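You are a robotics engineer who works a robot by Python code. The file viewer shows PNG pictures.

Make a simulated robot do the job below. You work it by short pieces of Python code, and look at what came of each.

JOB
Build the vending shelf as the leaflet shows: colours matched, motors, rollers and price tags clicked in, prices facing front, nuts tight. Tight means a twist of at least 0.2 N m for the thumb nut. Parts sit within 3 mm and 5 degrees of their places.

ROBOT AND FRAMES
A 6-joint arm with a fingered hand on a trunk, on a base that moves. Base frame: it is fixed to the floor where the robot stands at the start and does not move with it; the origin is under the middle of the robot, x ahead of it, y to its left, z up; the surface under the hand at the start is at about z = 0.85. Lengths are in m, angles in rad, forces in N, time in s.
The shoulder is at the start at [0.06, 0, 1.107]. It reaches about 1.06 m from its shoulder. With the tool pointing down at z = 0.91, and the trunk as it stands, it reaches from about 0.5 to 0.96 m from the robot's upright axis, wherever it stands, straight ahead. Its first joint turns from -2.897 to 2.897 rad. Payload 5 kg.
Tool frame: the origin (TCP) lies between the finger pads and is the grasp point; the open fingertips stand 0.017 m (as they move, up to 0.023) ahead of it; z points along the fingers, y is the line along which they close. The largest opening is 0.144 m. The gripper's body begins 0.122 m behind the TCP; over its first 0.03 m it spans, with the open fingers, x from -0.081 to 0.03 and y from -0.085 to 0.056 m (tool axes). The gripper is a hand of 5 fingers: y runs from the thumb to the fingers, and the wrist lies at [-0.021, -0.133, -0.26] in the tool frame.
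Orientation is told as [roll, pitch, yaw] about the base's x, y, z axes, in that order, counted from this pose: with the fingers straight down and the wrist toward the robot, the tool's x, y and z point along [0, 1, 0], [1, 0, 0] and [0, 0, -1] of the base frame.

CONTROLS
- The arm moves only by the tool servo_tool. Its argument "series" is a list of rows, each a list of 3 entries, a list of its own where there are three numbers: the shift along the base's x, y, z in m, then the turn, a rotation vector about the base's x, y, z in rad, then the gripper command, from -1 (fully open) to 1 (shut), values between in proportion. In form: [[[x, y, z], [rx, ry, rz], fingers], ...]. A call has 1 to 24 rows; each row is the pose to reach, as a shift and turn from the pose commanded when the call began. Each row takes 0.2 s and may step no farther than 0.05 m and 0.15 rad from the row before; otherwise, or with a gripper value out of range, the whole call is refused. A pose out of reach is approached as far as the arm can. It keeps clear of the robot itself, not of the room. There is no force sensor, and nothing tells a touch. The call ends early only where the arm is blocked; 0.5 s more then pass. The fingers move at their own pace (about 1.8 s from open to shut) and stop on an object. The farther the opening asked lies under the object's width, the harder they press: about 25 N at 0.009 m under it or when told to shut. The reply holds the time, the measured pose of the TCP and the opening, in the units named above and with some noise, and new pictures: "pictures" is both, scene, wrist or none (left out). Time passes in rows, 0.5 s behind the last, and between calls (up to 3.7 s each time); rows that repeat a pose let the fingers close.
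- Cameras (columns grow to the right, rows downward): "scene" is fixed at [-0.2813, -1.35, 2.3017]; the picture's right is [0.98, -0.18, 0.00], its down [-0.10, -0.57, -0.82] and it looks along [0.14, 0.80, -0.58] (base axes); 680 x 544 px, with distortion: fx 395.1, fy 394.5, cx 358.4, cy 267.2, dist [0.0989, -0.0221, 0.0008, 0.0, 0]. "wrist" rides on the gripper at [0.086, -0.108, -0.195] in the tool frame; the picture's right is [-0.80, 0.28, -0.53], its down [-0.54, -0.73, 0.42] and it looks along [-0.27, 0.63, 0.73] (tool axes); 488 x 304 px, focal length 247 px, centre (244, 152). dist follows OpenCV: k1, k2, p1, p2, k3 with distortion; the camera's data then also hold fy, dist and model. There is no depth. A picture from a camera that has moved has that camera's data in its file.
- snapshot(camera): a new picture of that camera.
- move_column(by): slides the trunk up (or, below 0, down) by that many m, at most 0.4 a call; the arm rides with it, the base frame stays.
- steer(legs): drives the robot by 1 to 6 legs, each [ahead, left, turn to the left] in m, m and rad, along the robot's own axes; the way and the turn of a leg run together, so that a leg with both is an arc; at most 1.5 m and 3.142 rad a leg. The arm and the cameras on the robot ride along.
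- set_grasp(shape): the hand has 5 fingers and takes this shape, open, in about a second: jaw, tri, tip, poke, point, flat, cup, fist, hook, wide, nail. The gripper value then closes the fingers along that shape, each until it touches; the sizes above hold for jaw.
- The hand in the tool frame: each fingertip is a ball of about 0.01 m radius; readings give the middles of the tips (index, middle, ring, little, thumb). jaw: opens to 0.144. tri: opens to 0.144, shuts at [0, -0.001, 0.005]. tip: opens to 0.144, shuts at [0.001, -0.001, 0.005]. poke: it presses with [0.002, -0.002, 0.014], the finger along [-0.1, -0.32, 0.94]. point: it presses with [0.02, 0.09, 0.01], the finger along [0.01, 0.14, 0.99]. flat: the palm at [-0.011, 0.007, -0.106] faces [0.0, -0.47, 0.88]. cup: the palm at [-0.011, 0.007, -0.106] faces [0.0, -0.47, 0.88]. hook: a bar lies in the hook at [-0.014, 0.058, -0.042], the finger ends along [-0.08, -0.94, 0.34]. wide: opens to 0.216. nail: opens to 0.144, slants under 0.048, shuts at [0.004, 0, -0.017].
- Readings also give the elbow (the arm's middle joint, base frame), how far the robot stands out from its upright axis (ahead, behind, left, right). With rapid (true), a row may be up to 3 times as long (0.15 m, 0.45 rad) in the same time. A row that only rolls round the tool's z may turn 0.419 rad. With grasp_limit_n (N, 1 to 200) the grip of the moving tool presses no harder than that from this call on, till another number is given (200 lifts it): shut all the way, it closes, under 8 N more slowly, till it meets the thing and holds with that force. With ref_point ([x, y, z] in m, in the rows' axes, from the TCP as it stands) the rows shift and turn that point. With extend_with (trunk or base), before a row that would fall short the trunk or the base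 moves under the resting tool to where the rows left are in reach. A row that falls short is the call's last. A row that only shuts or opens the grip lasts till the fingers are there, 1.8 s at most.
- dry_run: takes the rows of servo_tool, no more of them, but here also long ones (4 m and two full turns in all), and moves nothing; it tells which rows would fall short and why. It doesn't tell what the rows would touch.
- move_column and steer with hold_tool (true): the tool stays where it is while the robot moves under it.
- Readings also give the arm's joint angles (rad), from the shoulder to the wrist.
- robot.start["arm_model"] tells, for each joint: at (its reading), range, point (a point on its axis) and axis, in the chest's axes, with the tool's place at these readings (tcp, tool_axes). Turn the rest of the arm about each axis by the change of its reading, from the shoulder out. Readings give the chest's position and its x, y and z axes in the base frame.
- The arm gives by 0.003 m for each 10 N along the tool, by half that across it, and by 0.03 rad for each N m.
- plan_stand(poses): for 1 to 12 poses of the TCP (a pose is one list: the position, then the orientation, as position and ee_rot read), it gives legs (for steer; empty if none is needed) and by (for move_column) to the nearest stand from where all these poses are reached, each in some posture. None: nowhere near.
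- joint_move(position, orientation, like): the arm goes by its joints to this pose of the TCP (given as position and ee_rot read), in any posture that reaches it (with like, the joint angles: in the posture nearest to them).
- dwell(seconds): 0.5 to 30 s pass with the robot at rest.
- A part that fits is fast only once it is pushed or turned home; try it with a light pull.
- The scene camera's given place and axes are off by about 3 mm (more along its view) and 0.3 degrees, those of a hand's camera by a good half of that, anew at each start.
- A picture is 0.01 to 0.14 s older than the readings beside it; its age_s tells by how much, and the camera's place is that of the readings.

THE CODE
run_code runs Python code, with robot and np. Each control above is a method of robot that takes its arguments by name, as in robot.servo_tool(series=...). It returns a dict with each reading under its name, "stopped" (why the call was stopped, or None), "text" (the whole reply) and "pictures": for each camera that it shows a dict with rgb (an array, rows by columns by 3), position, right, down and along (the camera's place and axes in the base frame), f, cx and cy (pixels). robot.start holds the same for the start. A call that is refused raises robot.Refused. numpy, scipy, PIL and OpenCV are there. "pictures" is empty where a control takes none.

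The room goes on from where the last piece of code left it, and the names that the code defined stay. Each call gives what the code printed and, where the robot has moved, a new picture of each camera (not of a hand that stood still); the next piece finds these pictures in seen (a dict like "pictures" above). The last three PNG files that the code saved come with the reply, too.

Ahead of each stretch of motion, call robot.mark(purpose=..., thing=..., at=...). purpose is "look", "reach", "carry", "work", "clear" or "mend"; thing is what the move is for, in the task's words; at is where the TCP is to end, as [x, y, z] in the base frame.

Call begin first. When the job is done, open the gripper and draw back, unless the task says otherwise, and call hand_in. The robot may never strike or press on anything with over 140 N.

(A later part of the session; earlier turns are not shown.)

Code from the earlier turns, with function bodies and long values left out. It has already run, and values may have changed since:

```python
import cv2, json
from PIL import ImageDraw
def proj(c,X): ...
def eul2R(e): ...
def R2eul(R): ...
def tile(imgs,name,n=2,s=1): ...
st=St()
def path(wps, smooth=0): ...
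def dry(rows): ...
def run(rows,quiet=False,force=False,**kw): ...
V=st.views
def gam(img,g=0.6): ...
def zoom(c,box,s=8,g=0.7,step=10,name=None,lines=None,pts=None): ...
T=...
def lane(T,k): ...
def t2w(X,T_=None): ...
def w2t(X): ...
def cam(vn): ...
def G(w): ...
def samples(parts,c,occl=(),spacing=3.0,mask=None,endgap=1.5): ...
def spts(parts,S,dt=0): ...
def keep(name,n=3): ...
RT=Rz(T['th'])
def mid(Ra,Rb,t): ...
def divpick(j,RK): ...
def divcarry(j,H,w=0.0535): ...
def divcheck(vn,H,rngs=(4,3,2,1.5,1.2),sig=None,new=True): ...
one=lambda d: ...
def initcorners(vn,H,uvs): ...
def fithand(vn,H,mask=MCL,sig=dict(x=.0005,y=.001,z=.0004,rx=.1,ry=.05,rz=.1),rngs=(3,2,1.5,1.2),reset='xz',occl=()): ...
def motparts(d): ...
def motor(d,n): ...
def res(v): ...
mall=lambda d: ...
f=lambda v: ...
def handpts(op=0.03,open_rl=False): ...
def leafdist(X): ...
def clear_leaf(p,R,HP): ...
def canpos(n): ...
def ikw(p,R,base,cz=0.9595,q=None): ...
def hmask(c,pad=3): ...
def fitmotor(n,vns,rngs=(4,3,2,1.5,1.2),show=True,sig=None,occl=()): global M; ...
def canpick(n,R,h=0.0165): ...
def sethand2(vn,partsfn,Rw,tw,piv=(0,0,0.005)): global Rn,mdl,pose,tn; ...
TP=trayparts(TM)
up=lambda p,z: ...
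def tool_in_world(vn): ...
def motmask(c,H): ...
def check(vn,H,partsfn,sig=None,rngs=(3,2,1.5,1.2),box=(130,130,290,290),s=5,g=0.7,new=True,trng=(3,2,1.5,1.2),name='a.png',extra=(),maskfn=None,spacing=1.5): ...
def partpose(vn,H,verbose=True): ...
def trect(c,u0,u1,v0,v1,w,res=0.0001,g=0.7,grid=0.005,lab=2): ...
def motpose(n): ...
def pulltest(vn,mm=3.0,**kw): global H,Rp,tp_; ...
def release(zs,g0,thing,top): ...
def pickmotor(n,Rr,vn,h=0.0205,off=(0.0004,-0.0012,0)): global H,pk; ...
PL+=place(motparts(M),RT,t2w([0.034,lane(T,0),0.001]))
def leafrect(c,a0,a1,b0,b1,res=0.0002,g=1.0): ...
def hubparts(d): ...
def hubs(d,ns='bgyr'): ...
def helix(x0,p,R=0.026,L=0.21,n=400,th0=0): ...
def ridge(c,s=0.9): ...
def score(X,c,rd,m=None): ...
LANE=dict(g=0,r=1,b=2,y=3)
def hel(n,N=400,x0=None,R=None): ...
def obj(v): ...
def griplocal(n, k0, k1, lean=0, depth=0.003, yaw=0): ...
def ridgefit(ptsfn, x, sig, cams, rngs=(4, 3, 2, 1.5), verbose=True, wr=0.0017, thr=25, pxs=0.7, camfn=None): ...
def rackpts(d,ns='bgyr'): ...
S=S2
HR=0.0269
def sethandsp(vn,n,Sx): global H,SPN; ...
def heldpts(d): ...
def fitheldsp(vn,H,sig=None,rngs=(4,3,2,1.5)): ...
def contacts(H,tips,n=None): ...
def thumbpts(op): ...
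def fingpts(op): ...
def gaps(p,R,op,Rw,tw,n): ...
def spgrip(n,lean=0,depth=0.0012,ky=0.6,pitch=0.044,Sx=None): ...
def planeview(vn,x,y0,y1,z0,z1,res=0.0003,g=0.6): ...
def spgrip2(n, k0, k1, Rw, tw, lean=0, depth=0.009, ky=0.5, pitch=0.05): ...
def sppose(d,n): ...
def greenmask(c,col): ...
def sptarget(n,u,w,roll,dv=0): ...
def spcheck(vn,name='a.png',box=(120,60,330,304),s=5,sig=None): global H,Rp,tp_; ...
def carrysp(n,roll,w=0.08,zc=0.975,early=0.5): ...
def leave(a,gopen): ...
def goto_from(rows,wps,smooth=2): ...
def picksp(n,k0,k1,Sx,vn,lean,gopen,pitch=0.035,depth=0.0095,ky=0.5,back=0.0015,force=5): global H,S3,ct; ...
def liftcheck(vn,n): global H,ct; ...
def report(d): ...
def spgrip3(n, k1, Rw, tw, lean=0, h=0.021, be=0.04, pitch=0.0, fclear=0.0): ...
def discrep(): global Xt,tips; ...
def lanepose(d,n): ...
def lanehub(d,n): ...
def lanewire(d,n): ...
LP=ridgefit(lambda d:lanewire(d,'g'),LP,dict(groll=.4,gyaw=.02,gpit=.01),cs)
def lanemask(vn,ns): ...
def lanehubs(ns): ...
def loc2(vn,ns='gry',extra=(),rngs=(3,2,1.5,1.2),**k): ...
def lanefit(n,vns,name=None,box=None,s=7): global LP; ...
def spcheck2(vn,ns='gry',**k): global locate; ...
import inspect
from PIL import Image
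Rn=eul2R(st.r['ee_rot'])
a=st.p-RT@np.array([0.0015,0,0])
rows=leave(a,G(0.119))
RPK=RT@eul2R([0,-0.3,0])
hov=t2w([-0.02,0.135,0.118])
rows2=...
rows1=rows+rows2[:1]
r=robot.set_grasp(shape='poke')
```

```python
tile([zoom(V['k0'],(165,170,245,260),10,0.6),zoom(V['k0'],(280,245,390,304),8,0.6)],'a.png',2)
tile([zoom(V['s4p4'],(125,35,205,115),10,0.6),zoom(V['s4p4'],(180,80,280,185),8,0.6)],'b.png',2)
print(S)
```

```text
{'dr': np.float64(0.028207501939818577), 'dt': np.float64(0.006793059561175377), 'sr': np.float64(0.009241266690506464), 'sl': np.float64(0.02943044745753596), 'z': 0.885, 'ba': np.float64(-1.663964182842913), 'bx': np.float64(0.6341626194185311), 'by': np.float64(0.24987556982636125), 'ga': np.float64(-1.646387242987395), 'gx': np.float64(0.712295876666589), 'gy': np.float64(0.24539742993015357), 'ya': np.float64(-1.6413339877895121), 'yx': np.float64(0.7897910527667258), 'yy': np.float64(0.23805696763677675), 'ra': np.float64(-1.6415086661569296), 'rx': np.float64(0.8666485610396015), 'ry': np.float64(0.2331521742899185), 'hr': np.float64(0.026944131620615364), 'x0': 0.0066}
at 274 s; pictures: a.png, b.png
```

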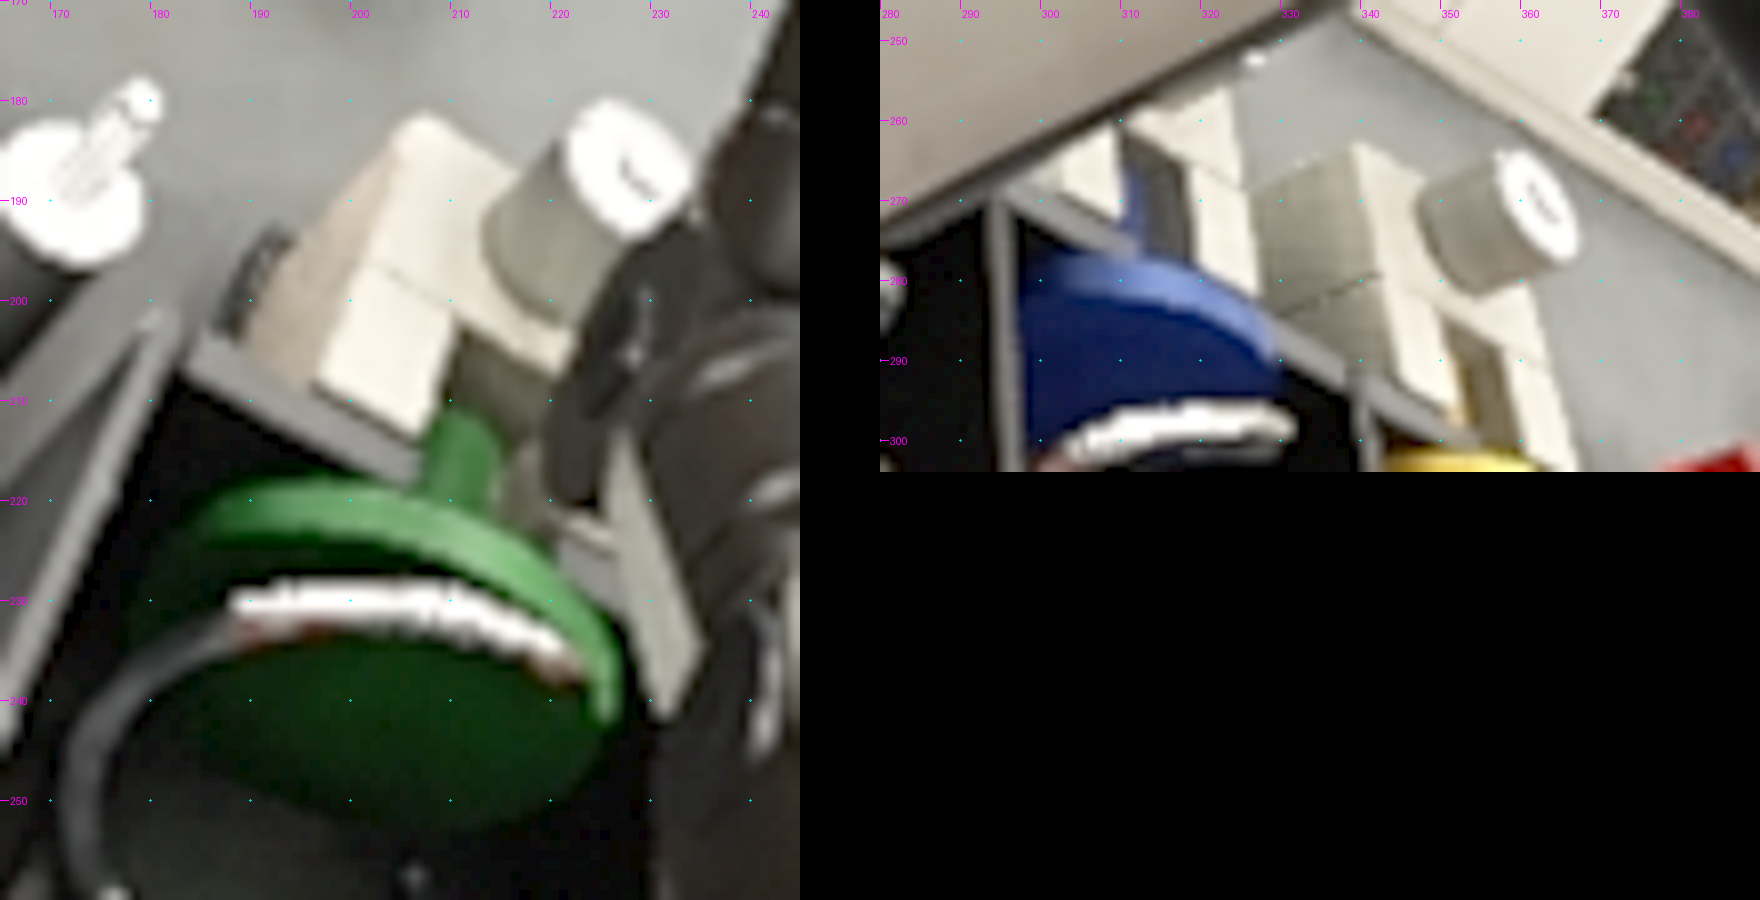

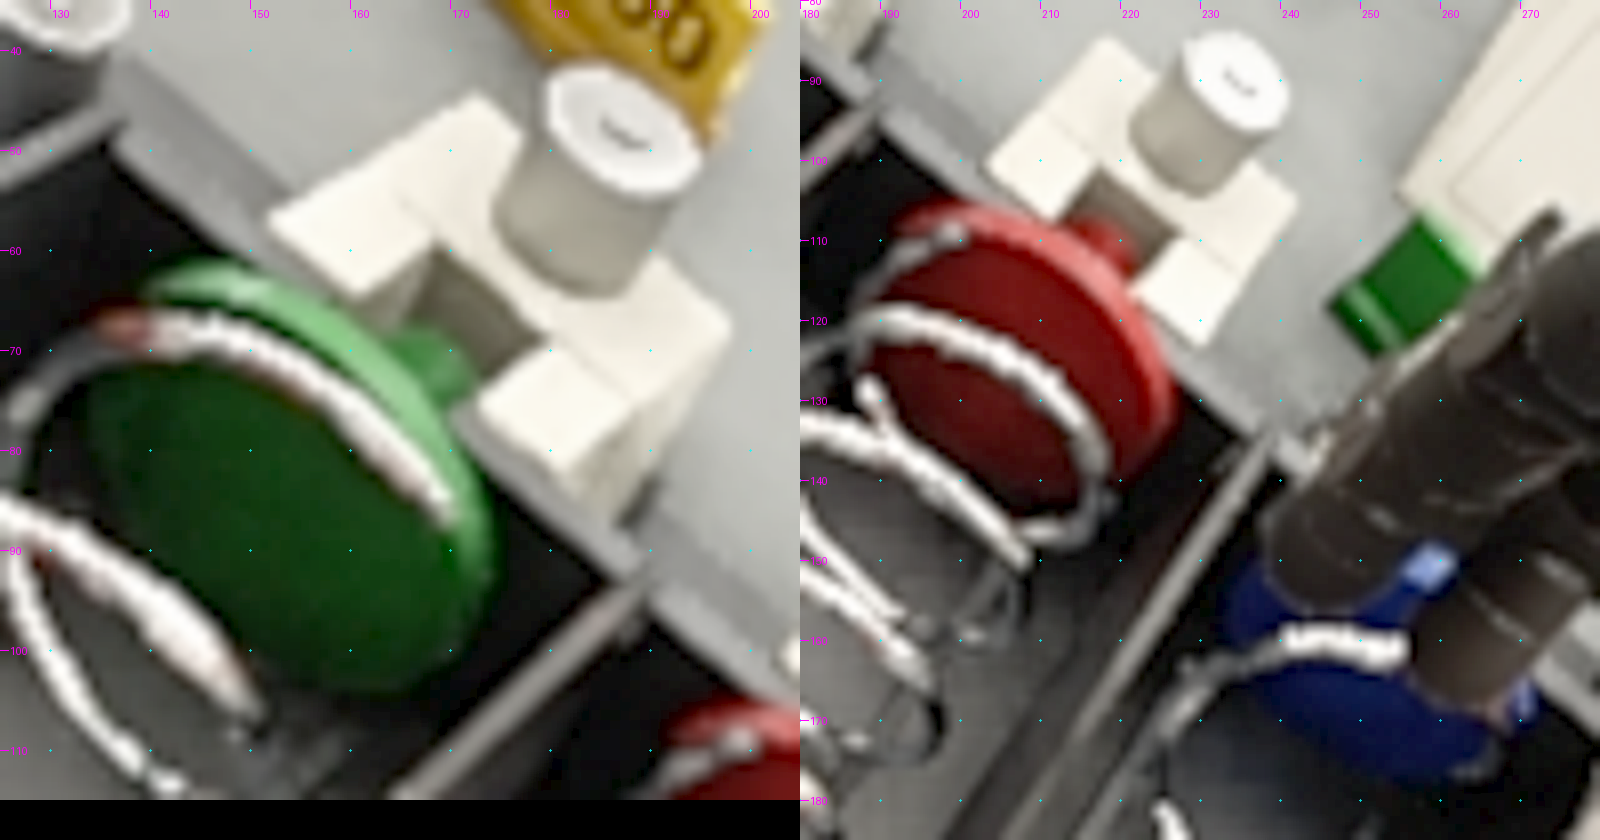

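```python
_hmask0=hmask
def hmask(c,pad=3):
    tips=np.array(c.get('tips',robot.start['fingertips']))
    if tips[4,2]<-0.04 and tips[0,2]>-0.01:   # poke
        m=np.zeros((304,488),np.uint8)
        cv2.fillPoly(m,[np.array([(219,214),(226,197),(236,184),(243,161),(258,153),(275,133),(304,99),(320,83),(345,84),(488,144),(488,304),(415,304),(378,242),(368,230),(300,268),(268,282),(245,278),(230,258),(229,240),(224,226)],np.int32)],1)
        return cv2.dilate(m,np.ones((2*pad+1,2*pad+1),np.uint8))
    return _hmask0(c,pad)
loc2('s4p4','grb'); loc2('k0','grby')
def ov(vn,ns,box,s,name=None,g=0.6):
    c=cam(vn); parts=TP+PL+lanehubs(ns)
    X=np.concatenate([spts(parts,samples(parts,c,(),2.0,hmask(c,0),0.3))]+[lanewire(LP,n)[0][::2] for n in ns])
    X=X[((X-c['position'])@np.array(c['along']))>0.05]
    ims=[zoom(c,box,s,g),zoom(c,box,s,g,pts=X)]
    if name: tile(ims,name,2)
    return ims
for n,vs in [('g',['s4p4','k0']),('r',['s4p4']),('b',['s4p4','k0'])]:
    print(n); lanefit(n,vs)
ov('k0','grby',(135,165,245,304),7,'a.png'); ov('s4p4','grb',(120,40,280,220),5,'b.png')
```

```text
n [1646] med res 0.28 a=-0.7(0.2) b=-0.2(0.2) c=-0.3(0.1) d=1.2(0.5) e=-0.3(0.6) f=-1.3(0.3)
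n [739] med res 0.29 a=-2.0(0.3) b=-0.1(0.2) c=1.2(0.3) d=2.0(0.6) e=0.9(0.9) f=0.4(0.6)
g
n [85, 81] med res 0.21 gu=-4.8(0.3) gv=1.1(0.2) gw=27.4(0.4)
n [144, 64] med res 0.36 groll=-921.4(21.3) gyaw=-8.0(3.2) gpit=3.0(3.1)
r
n [80] med res 0.31 ru=-1.5(0.9) rv=-0.9(0.2) rw=29.3(0.9)
n [147] med res 0.48 rroll=-2520.7(36.3) ryaw=7.7(1.8) rpit=0.4(3.1)
b
n [13, 53] med res 0.30 bu=-1.7(0.5) bv=-0.3(0.7) bw=29.4(0.6)
n [115, 0] med res 0.24 broll=91.1(33.8) byaw=13.3(1.8) bpit=-3.3(6.3)
at 274 s; pictures: a.png, b.png
```

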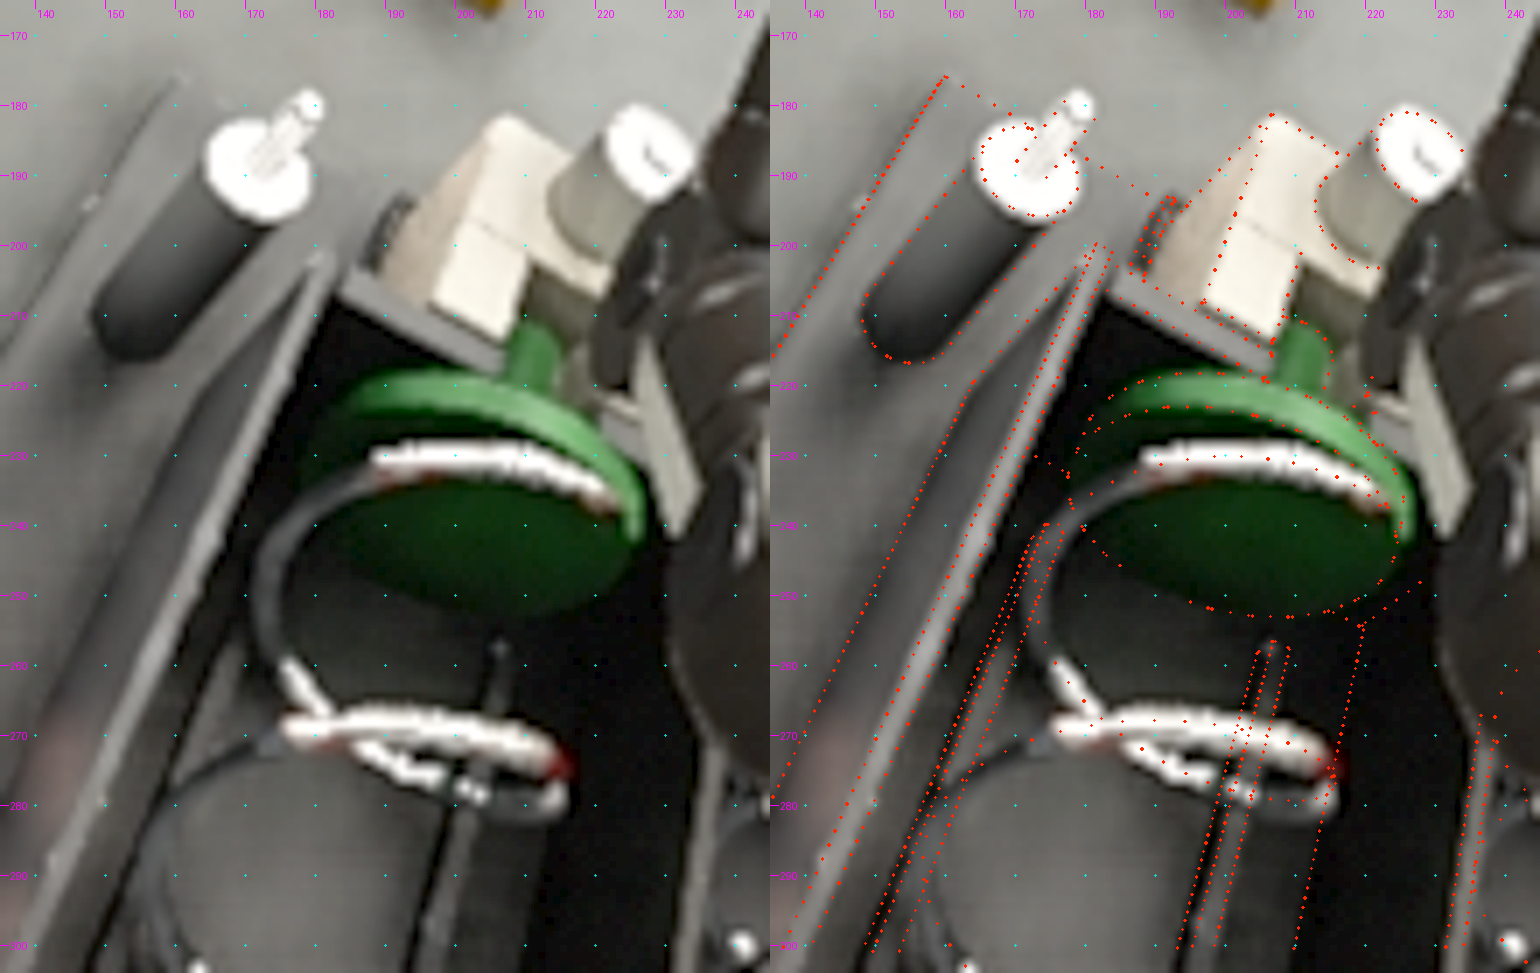

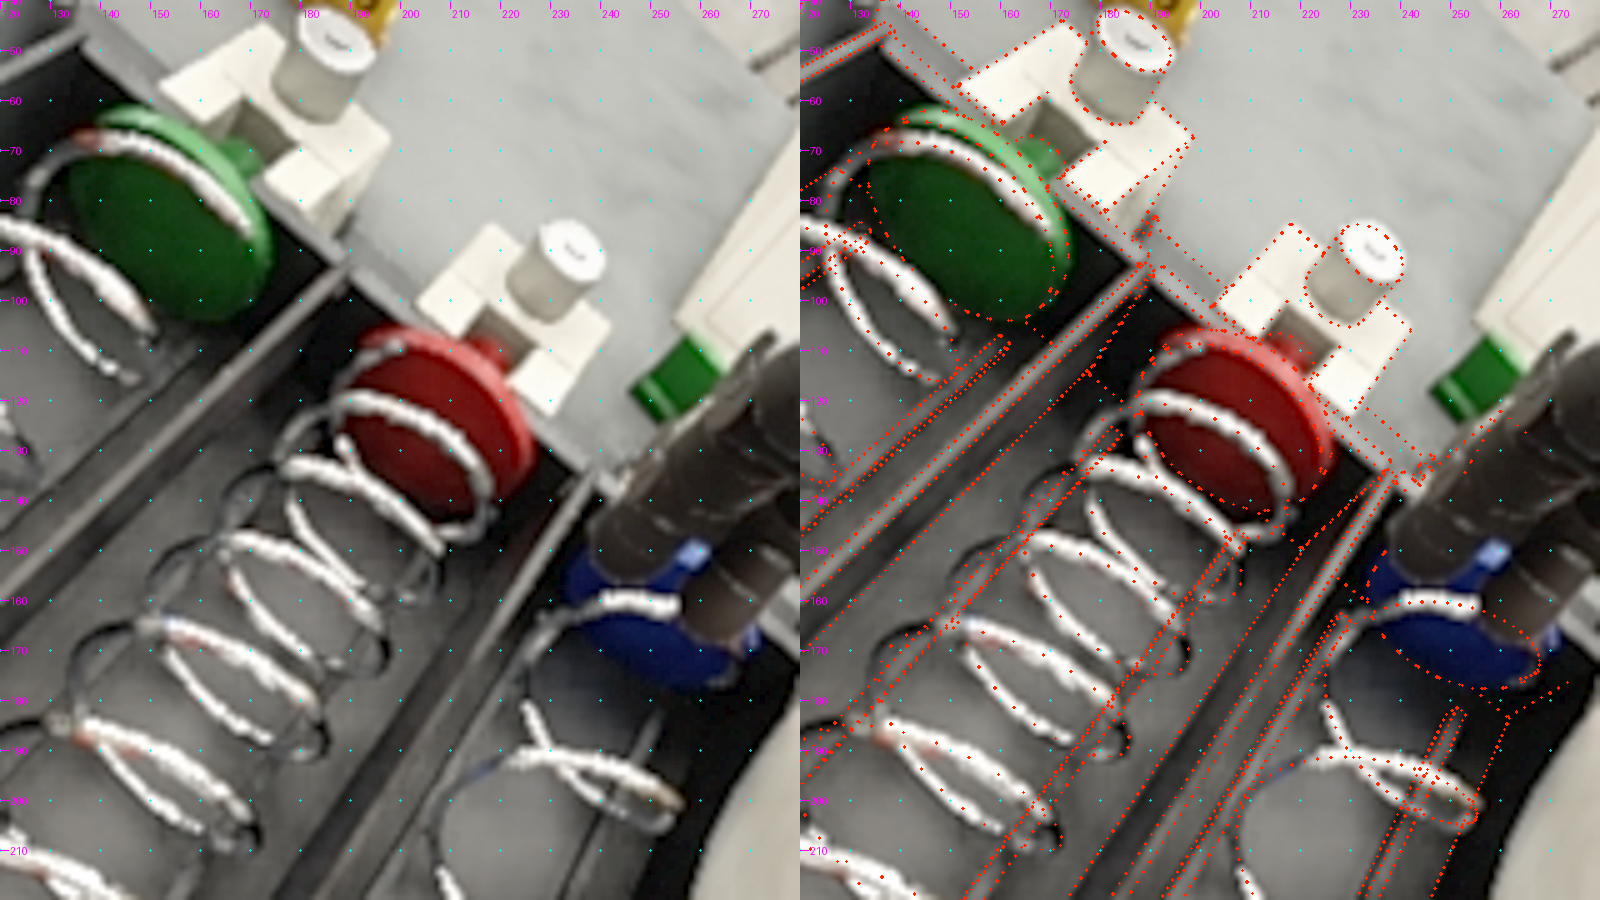

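```python
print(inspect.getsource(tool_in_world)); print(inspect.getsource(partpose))
BALL=np.array([0.0024,0.0043,0.0062])
def toolerr(vn):
    o=tool_in_world(cam(vn)); 
    return o
print(toolerr('k0'), st.p)
```

```text
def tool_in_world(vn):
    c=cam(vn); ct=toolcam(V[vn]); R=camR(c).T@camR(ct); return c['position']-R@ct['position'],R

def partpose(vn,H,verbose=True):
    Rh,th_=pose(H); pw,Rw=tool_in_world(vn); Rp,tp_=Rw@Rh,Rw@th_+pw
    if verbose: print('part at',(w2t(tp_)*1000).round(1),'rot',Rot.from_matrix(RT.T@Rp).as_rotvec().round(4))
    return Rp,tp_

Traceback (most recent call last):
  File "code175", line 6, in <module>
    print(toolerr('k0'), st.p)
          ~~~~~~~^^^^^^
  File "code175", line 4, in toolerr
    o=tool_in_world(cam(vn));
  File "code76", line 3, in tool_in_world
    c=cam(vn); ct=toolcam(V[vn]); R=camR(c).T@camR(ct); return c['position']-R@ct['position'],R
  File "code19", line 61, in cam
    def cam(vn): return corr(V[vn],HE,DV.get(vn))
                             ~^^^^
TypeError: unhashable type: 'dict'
at 274 s; pictures: none, as the robot has not moved
```

```python
def ballnow(vn):
    pw,Rw=tool_in_world(vn); b=pw+Rw@np.array(V[vn]['tips'][0]); off=b-(st.p+st.R@BALL)
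    print('ball',(w2t(b)*1000).round(1),'offset true-cmd (tray mm)',(RT.T@off*1000).round(1),'tip',V[vn]['tips'][0]); return off
OFF=ballnow('k0')
def ballcmd(n,u,phi,rho,R=None):
    R=RPK if R is None else R
    b=t2w([u,lane(T,LANE[n])-rho*np.sin(phi),0.0286+rho*np.cos(phi)]); return b-OFF-R@BALL
p1=ballcmd('g',-0.0115,-0.325,0.044)
rows=path([(p1+[0,0,0.015],RPK,-1,0.03),(p1,RPK,-1,0.015)])
robot.mark(purpose='mend',thing='green spiral',at=[float(x) for x in p1])
run(rows); keep('k1'); loc2('k1','grby'); OFF=ballnow('k1'); lanefit('g',['k1'])
ov('k1','grby',(135,135,275,304),6,'a.png');
```

```text
ball [-17.6 135.8 112.5] offset true-cmd (tray mm) [-3.5 -1.6 -0.9] tip [0.0024, 0.0043, 0.0062]
t 274.9 pos [0.5547, 0.0857, 0.9346] err mm [-0.2 -2.6 -1.5] rot err [0.002 0.004 0.001] w 0.0 stopped None
n [761] med res 0.24 a=-0.6(0.3) b=0.0(0.1) c=-0.2(0.2) d=1.2(0.5) e=0.4(0.9) f=0.2(0.5)
ball [-16.3 141.8  70.1] offset true-cmd (tray mm) [-8.3 -1.5 -1.1] tip [0.0025, -0.0004, 0.0039]
n [25] med res 0.35 gu=-4.8(0.8) gv=0.8(0.5) gw=27.4(0.9)
n [31] med res 0.27 groll=-902.5(32.1) gyaw=-6.1(9.7) gpit=7.5(8.4)
at 275 s; pictures: scene, wrist, a.png
```

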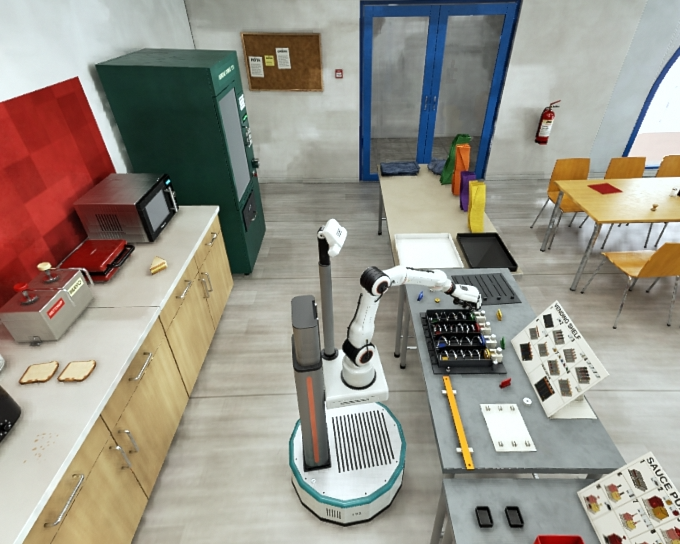

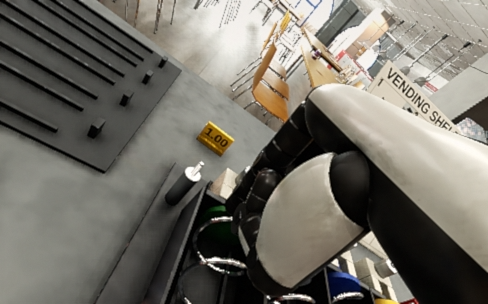

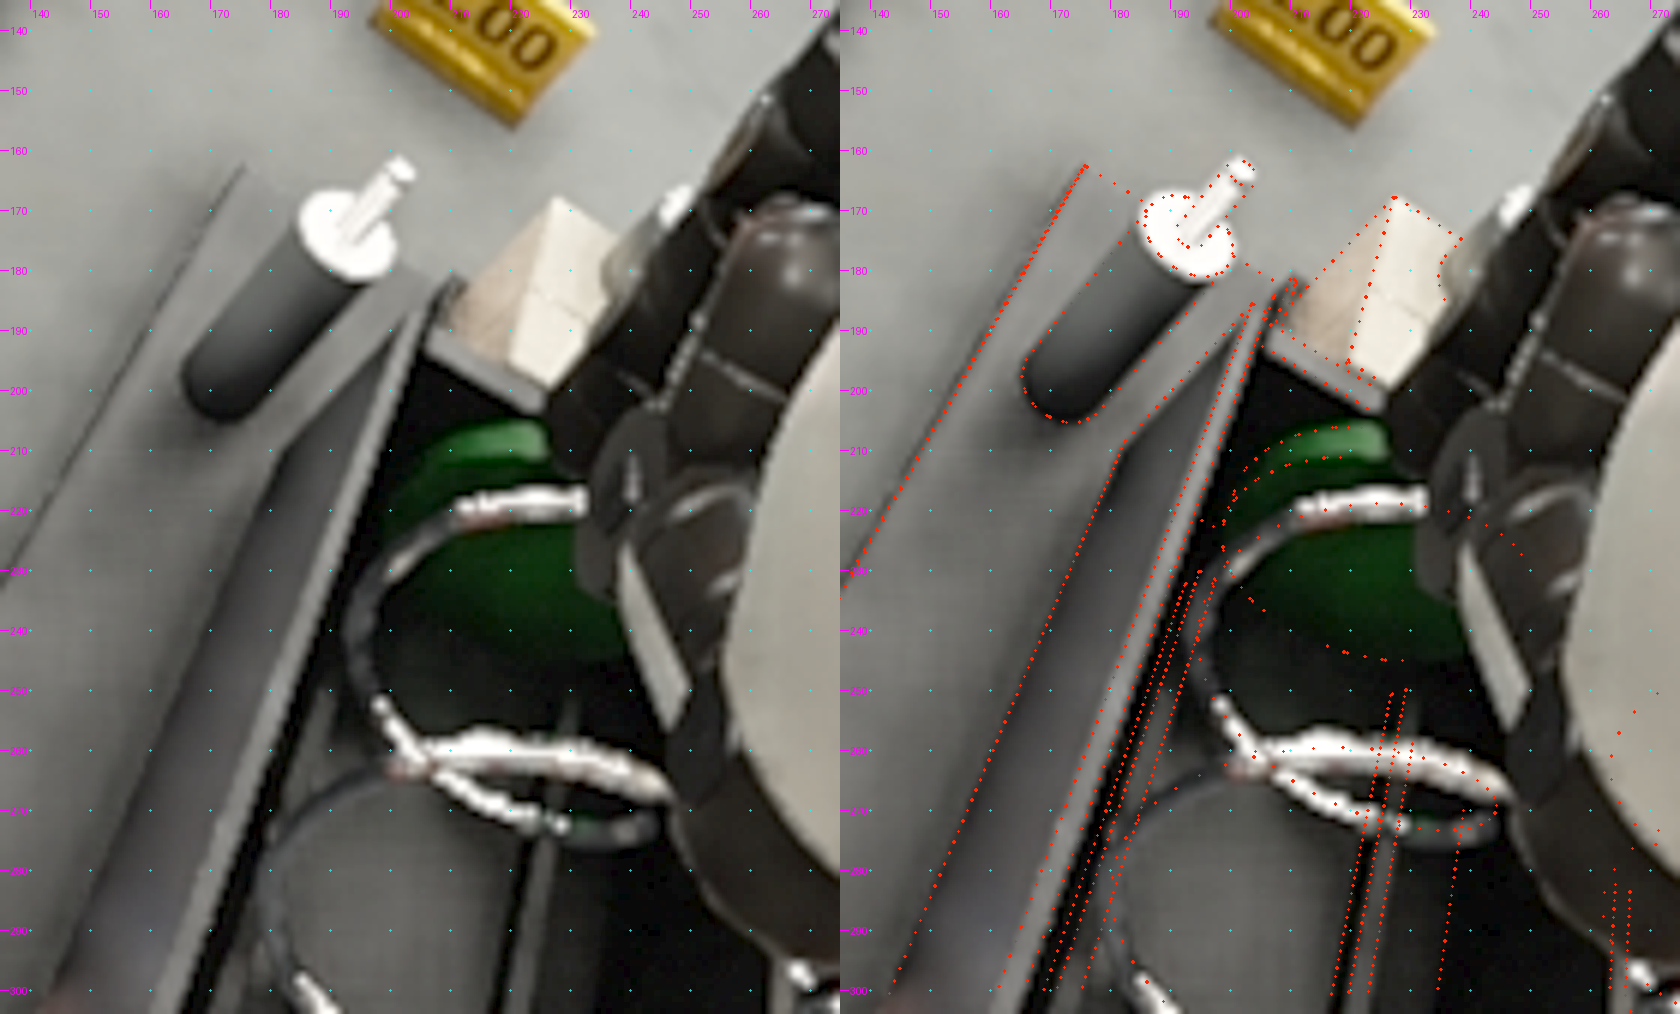

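```python
keep('k1'); st.r=robot.snapshot(camera='wrist') if False else st.r
BALL=np.array(V['k1']['tips'][0]); loc2('k1','grby'); OFF=ballnow('k1')
def stroke(n,u0,u1,ph0,ph1,rho=0.0362,dphi=0.11,lift=0.045):
    rows=path([(ballcmd(n,u0,ph0,0.041),RPK,-1,0.012),(ballcmd(n,u0,ph0,rho),RPK,-1,0.005)])
    rows.append(rows[-1])
    N=int(np.ceil(abs(ph1-ph0)/dphi))
    for t in np.arange(1,N+1)/N: rows.append((ballcmd(n,u0+(u1-u0)*t,ph0+(ph1-ph0)*t,rho),RPK,-1))
    rows.append(rows[-1])
    rows.append((ballcmd(n,u1,ph1,0.041),RPK,-1))
    return rows
rows=stroke('g',-0.0115,-0.0065,-0.33,0.33)
# leave toward the red hub, so that the camera sees the green one
pe=ballcmd('r',-0.007,-0.6,0.0362)+[0,0,0.022]
rows+=goto_from(rows,[(rows[-1][0]+[0,-0.004,0.014],RPK,-1,0.02),(pe,RPK,-1,0.03)],1)
robot.mark(purpose='mend',thing='green spiral',at=[float(x) for x in ballcmd('g',-0.0065,0.33,0.0362)])
run(rows); keep('k2'); LP['groll']=0.0; LP['gu']=-0.002; loc2('k2','grby'); OFF2=ballnow('k2'); lanefit('g',['k2']); lanefit('r',['k2'])
ov('k2','grby',(115,135,275,304),5,'a.png');
```

```text
n [768] med res 0.24 a=-0.6(0.3) b=0.0(0.1) c=-0.2(0.2) d=1.2(0.5) e=0.4(0.9) f=0.2(0.5)
ball [-16.2 141.8  70.1] offset true-cmd (tray mm) [-3.1 -1.6 -1.9] tip [0.0025, -0.0004, 0.0039]
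t 278.5 pos [0.5515, 0.007, 0.9467] err mm [-1.3 -2.   0.1] rot err [0.002 0.004 0.001] w 0.0 stopped None
n [1141] med res 0.27 a=-0.8(0.2) b=-0.6(0.1) c=-0.6(0.2) d=-0.8(0.5) e=0.3(0.8) f=-0.2(0.4)
ball [-6.1 64.2 80.5] offset true-cmd (tray mm) [-2.2 -0.3 -1.9] tip [0.0041, -0.0005, 0.0047]
n [121] med res 0.24 gu=-4.3(0.6) gv=0.8(0.1) gw=27.7(0.7)
n [15] med res 0.59 groll=180.4(55.8) gyaw=0.7(10.0) gpit=12.8(8.1)
n [38] med res 0.31 ru=-1.7(0.7) rv=0.0(0.4) rw=29.1(0.9)
n [51] med res 0.25 rroll=-2835.4(33.1) ryaw=10.0(5.8) rpit=8.0(4.2)
at 279 s; pictures: scene, wrist, a.png
```

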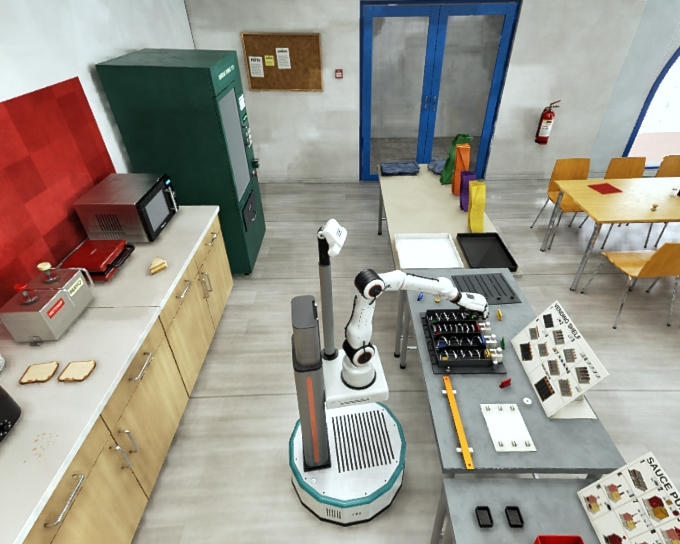

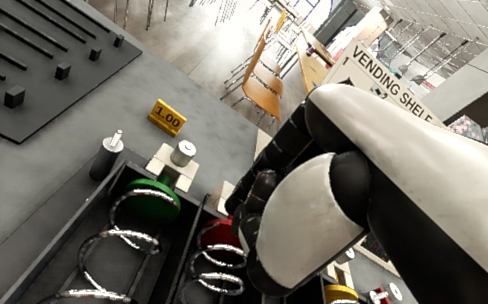

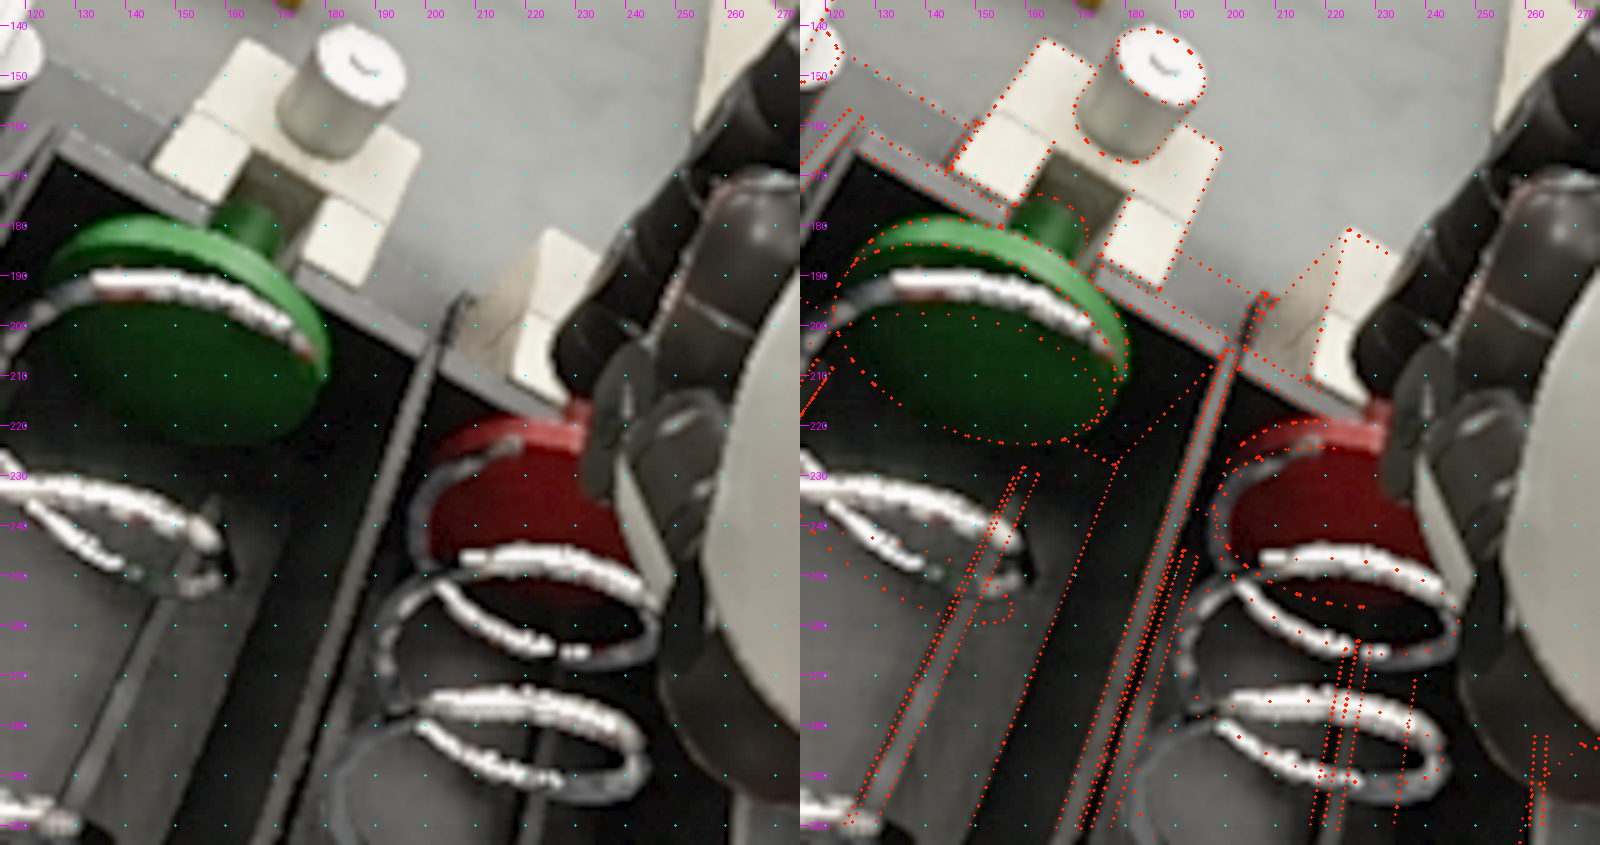

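```python
print(list(V.keys()))
LP['groll']=-0.85; lanefit('g',['k2'])
def angmarks(vn,n,box,s,u=None,angs=np.arange(-0.5,3.3,0.25),xoff=0.0066):
    c=cam(vn); Rl,tl=lanepose({**LP,n+'roll':0},n)
    X=np.array([tl+Rl@[-xoff,-HR*np.cos(a),HR*np.sin(a)] for a in angs]); im=Image.fromarray(zoom(c,box,s,0.55)); d=ImageDraw.Draw(im)
    for a,q in zip(angs,(proj(c,X)-box[:2])*s): d.ellipse([q[0]-2,q[1]-2,q[0]+2,q[1]+2],fill=(255,255,0)); d.text((q[0]+4,q[1]-12),'%.2f'%(-a),fill=(255,255,0))
    return np.array(im)
tile([angmarks('k2','g',(140,175,190,225),12),angmarks('s4p4','g',(140,55,190,105),12),angmarks('k0','g',(190,210,240,260),12),angmarks('k2','r',(190,205,240,255),12),angmarks('s4p4','r',(180,95,230,145),12),angmarks('s4p4','r',(35,240,95,290),10,xoff=0.2226)],'a.png',3)
```

```text
['w0', 'w1', 't1', 't2', 't3', 'l1', 'l2', 'd1h', 'd1g0', 'd1g1', 'd1g2', 'd1p0', 'd1p1', 'd1p2', 'd1p3', 'd1p4', 'd1p5', 'd1p6', 'd1p7', 'd1p8', 'd1p9', 'd1p10', 'd1p11', 'd1p12', 'd1p13', 'd2g0', 'd2g1', 'd2g2', 'd2p0', 'd2p1', 'd2p2', 'd2p3', 'd3g0', 'd3g1', 'd3g2', 'd3p0', 'd3p1', 'd3p2', 'd3p3', 'd3p4', 'm0', 'm1g0', 'm1g1', 'm1g2', 'm1g3', 'm1g4', 'm1g5', 'm1p0', 'm1p1', 'm1p2', 'm1p3', 'm1p4', 'm1p5', 'm1p6', 'm1p7', 'm1p8', 'm1p9', 'm2g0', 'm2g1', 'm2p0', 'm2p1', 'm2p2', 'm2p3', 'm3g0', 'm3g1', 'm3p0', 'm3p1', 'm3p2', 'm3p3', 'm4g0', 'm4g1', 'm4p0', 'm4p1', 'm4p2', 'm4p3', 'm4p4', 'm4p5', 'm4p6', 'm4p7', 'm4p8', 'm4p9', 'm4p10', 's1g0', 's1g1', 's1g2', 's1g3', 's1g4', 's1g5', 's1g6', 's1g7', 's1g8', 's1g9', 's1g10', 's1p0', 's1p1', 's1p2', 's2g0', 's2g1', 's2g2', 's2p0', 's2p1', 's2p2', 's2p3', 's3g0', 's3g1', 's3g2', 's3g3', 's3g4', 's3g5', 's3g6', 's3g7', 's3p0', 's3p1', 's3p2', 's3p3', 's4g0', 's4g1', 's4g2', 's4g3', 's4p0', 's4p1', 's4p2', 's4p3', 's4p4', 'k0', 'k1', 'k2']
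n [119] med res 0.24 gu=-4.2(0.7) gv=1.0(0.1) gw=27.7(0.8)
n [87] med res 0.32 groll=-794.3(22.1) gyaw=-2.7(3.4) gpit=1.2(4.0)
at 279 s; pictures: a.png
```

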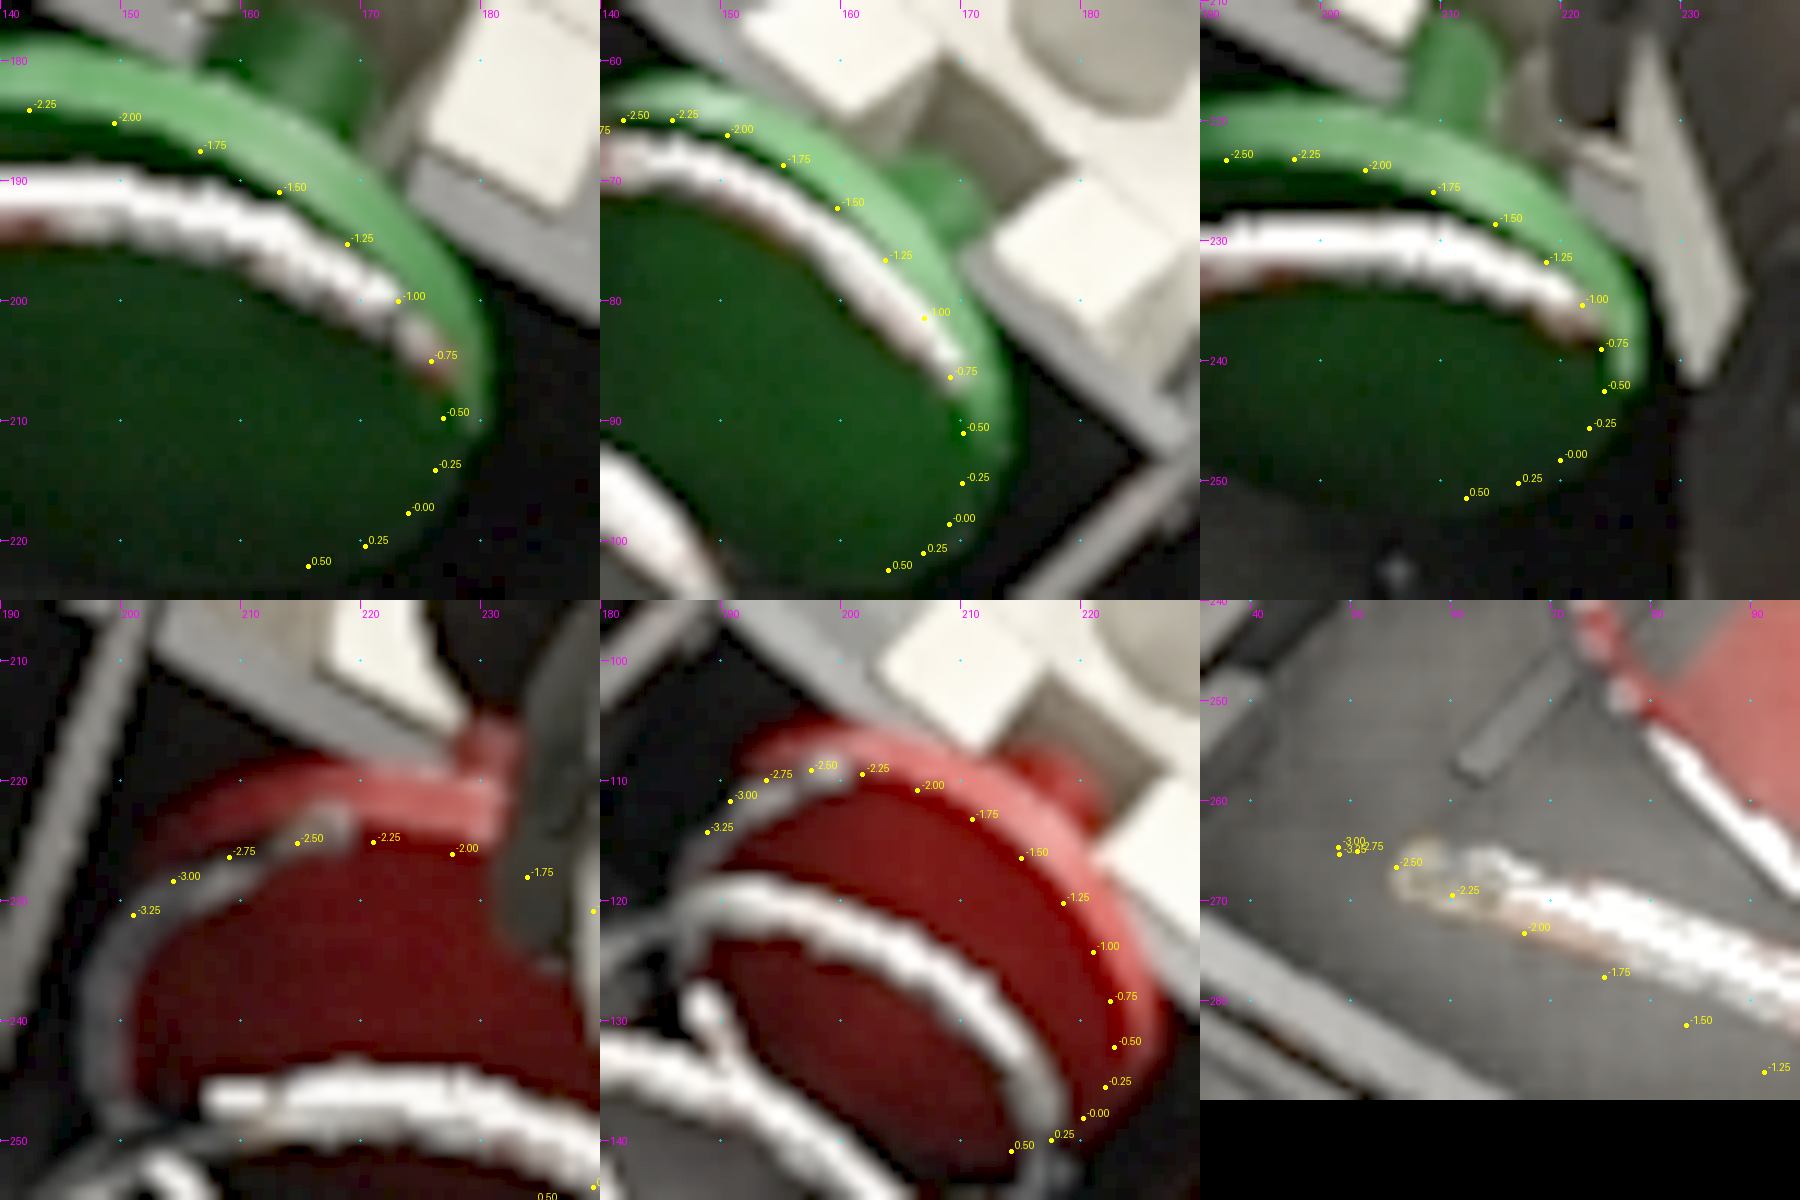

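```python
LP['x0']=0.0060; LP['rroll']=-2.4
BALL=np.array([0.003,-0.0004,0.0042]); pw,Rw=tool_in_world('k2'); OFF=pw+Rw@BALL-(st.p+st.R@BALL); print((RT.T@OFF*1000).round(1))
def ballcmd(n,u,phi,rho,R=None):
    R=RPK if R is None else R
    b=t2w([u,lane(T,LANE[n])-rho*np.sin(phi),0.0286+rho*np.cos(phi)]); return b-OFF-R@BALL
rows=path([(ballcmd('r',-0.0095,-0.68,0.042),RPK,-1,0.015),(ballcmd('r',-0.0095,-0.68,0.0350),RPK,-1,0.005)]); rows.append(rows[-1])
robot.mark(purpose='mend',thing='red spiral',at=[float(x) for x in rows[-1][0]])
run(rows); keep('k3'); loc2('k3','grby'); ballnow('k3'); lanefit('r',['k3'])
b=w2t(tool_in_world('k3')[0]+tool_in_world('k3')[1]@np.array(V['k3']['tips'][0])); print('rho',np.hypot(b[1]-0.0425,b[2]-0.0286)*1000)
ov('k3','grby',(115,135,275,304),5,'a.png');
```

```text
[-2.4 -1.9 -1.1]
t 280.0 pos [0.5496, 0.0099, 0.9238] err mm [-0.1 -1.   2.4] rot err [0.001 0.004 0.003] w 0.0 stopped None
n [1154] med res 0.27 a=-1.1(0.2) b=-0.8(0.1) c=-0.1(0.1) d=1.0(0.4) e=-0.1(0.8) f=-0.0(0.4)
ball [-8.3 66.8 58.6] offset true-cmd (tray mm) [-1.2  0.3  1.7] tip [0.0038, 0.0004, 0.0037]
n [18] med res 0.34 ru=-3.0(0.8) rv=0.1(0.5) rw=29.0(0.9)
n [29] med res 0.26 rroll=-2945.3(45.4) ryaw=5.5(8.3) rpit=7.7(8.8)
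rho 38.61000526229941
at 280 s; pictures: scene, wrist, a.png
```

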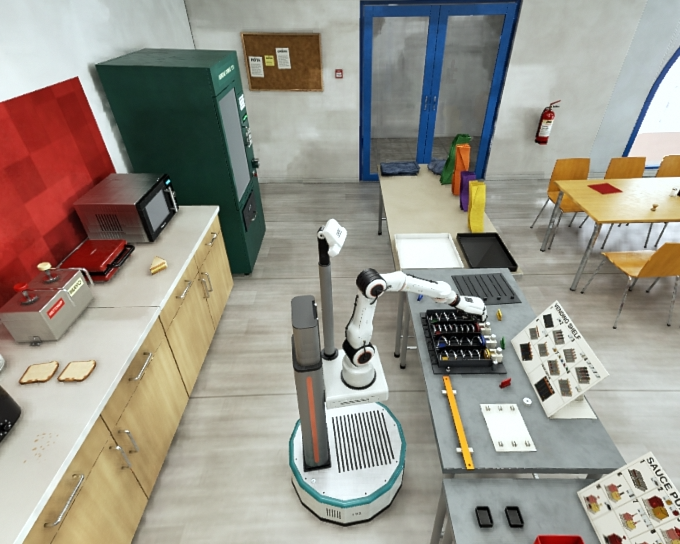

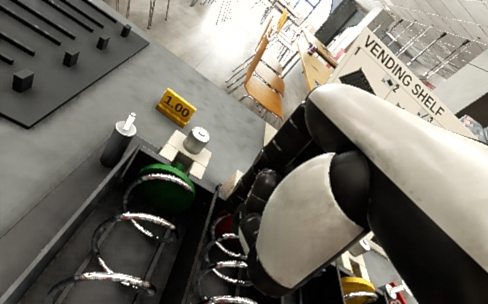

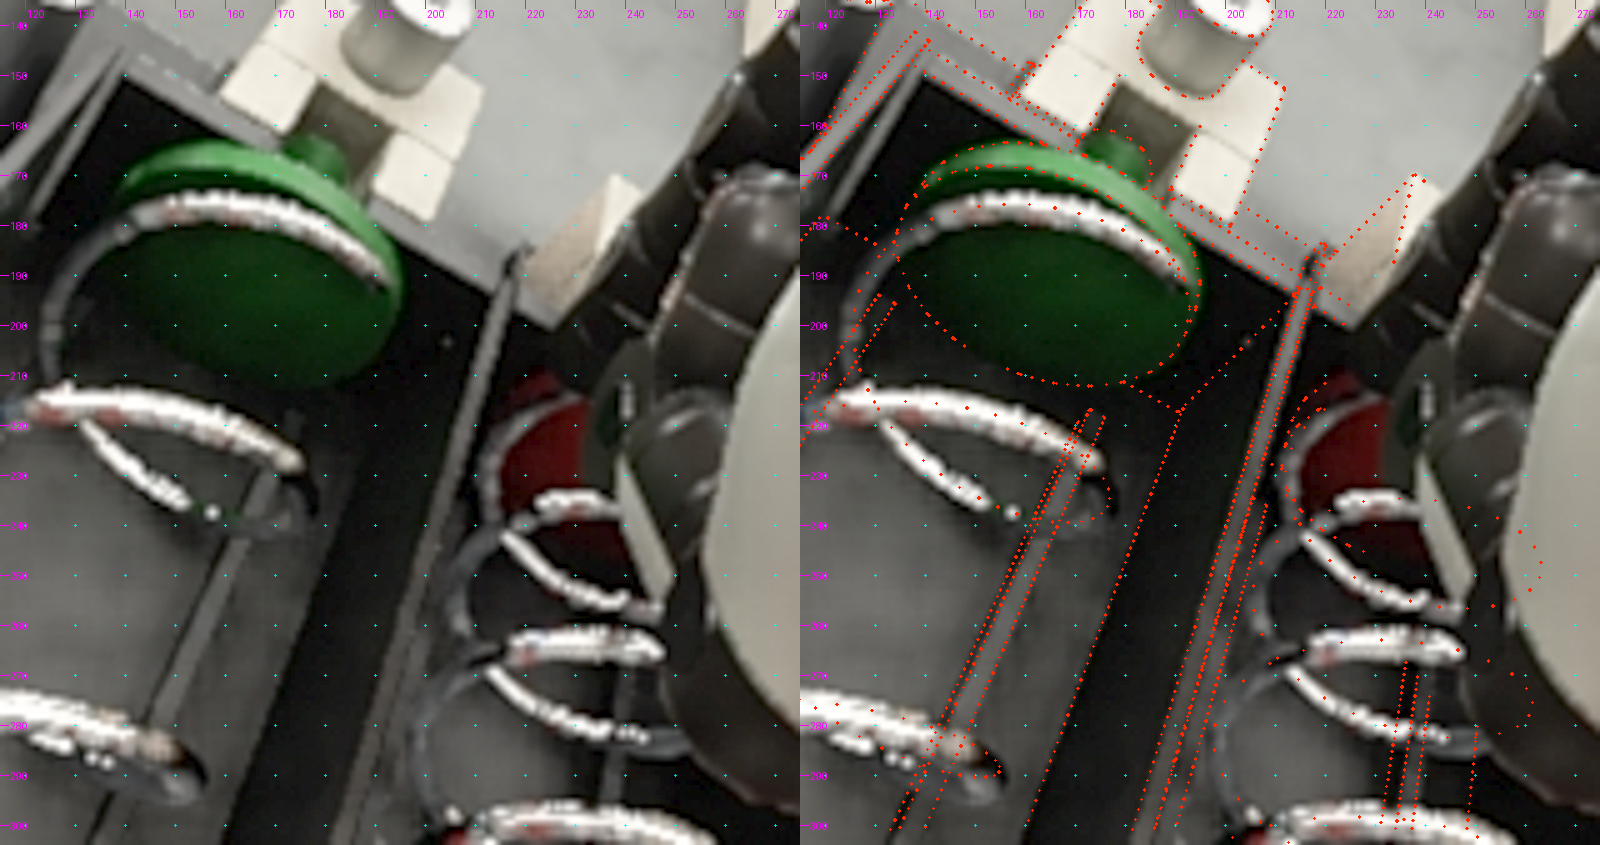

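```python
rows=[(ballcmd('r',-0.0085,ph,0.0368),RPK,-1) for ph in (-0.64,-0.55,-0.45,-0.35,-0.25,-0.2)]
robot.mark(purpose='mend',thing='red spiral',at=[float(x) for x in rows[-1][0]])
run(rows); keep('k4'); loc2('k4','grby'); ballnow('k4'); LP['ru']=-0.0015; LP['rroll']=-2.3; lanefit('r',['k4'])
b=w2t(tool_in_world('k4')[0]+tool_in_world('k4')[1]@np.array(V['k4']['tips'][0])); print('rho',np.hypot(b[1]-0.0425,b[2]-0.0286)*1000)
ov('k4','grby',(155,165,275,304),7,'a.png');
```

```text
t 281.7 pos [0.5489, -0.0063, 0.9303] err mm [ 0.4 -2.5  0. ] rot err [-0.     0.004  0.001] w 0.0 stopped None
n [1187] med res 0.27 a=-0.6(0.2) b=-1.4(0.1) c=-0.1(0.1) d=-0.1(0.4) e=-0.2(0.8) f=0.5(0.4)
ball [-2.2 50.3 63.9] offset true-cmd (tray mm) [ 3.9 -1.4 -1.9] tip [0.0028, 0.0042, 0.0063]
n [40] med res 0.35 ru=-1.7(0.8) rv=-0.2(0.4) rw=29.1(0.9)
n [57] med res 0.26 rroll=-2598.6(34.8) ryaw=2.4(6.8) rpit=10.5(5.1)
rho 36.16438590437584
at 282 s; pictures: scene, wrist, a.png
```

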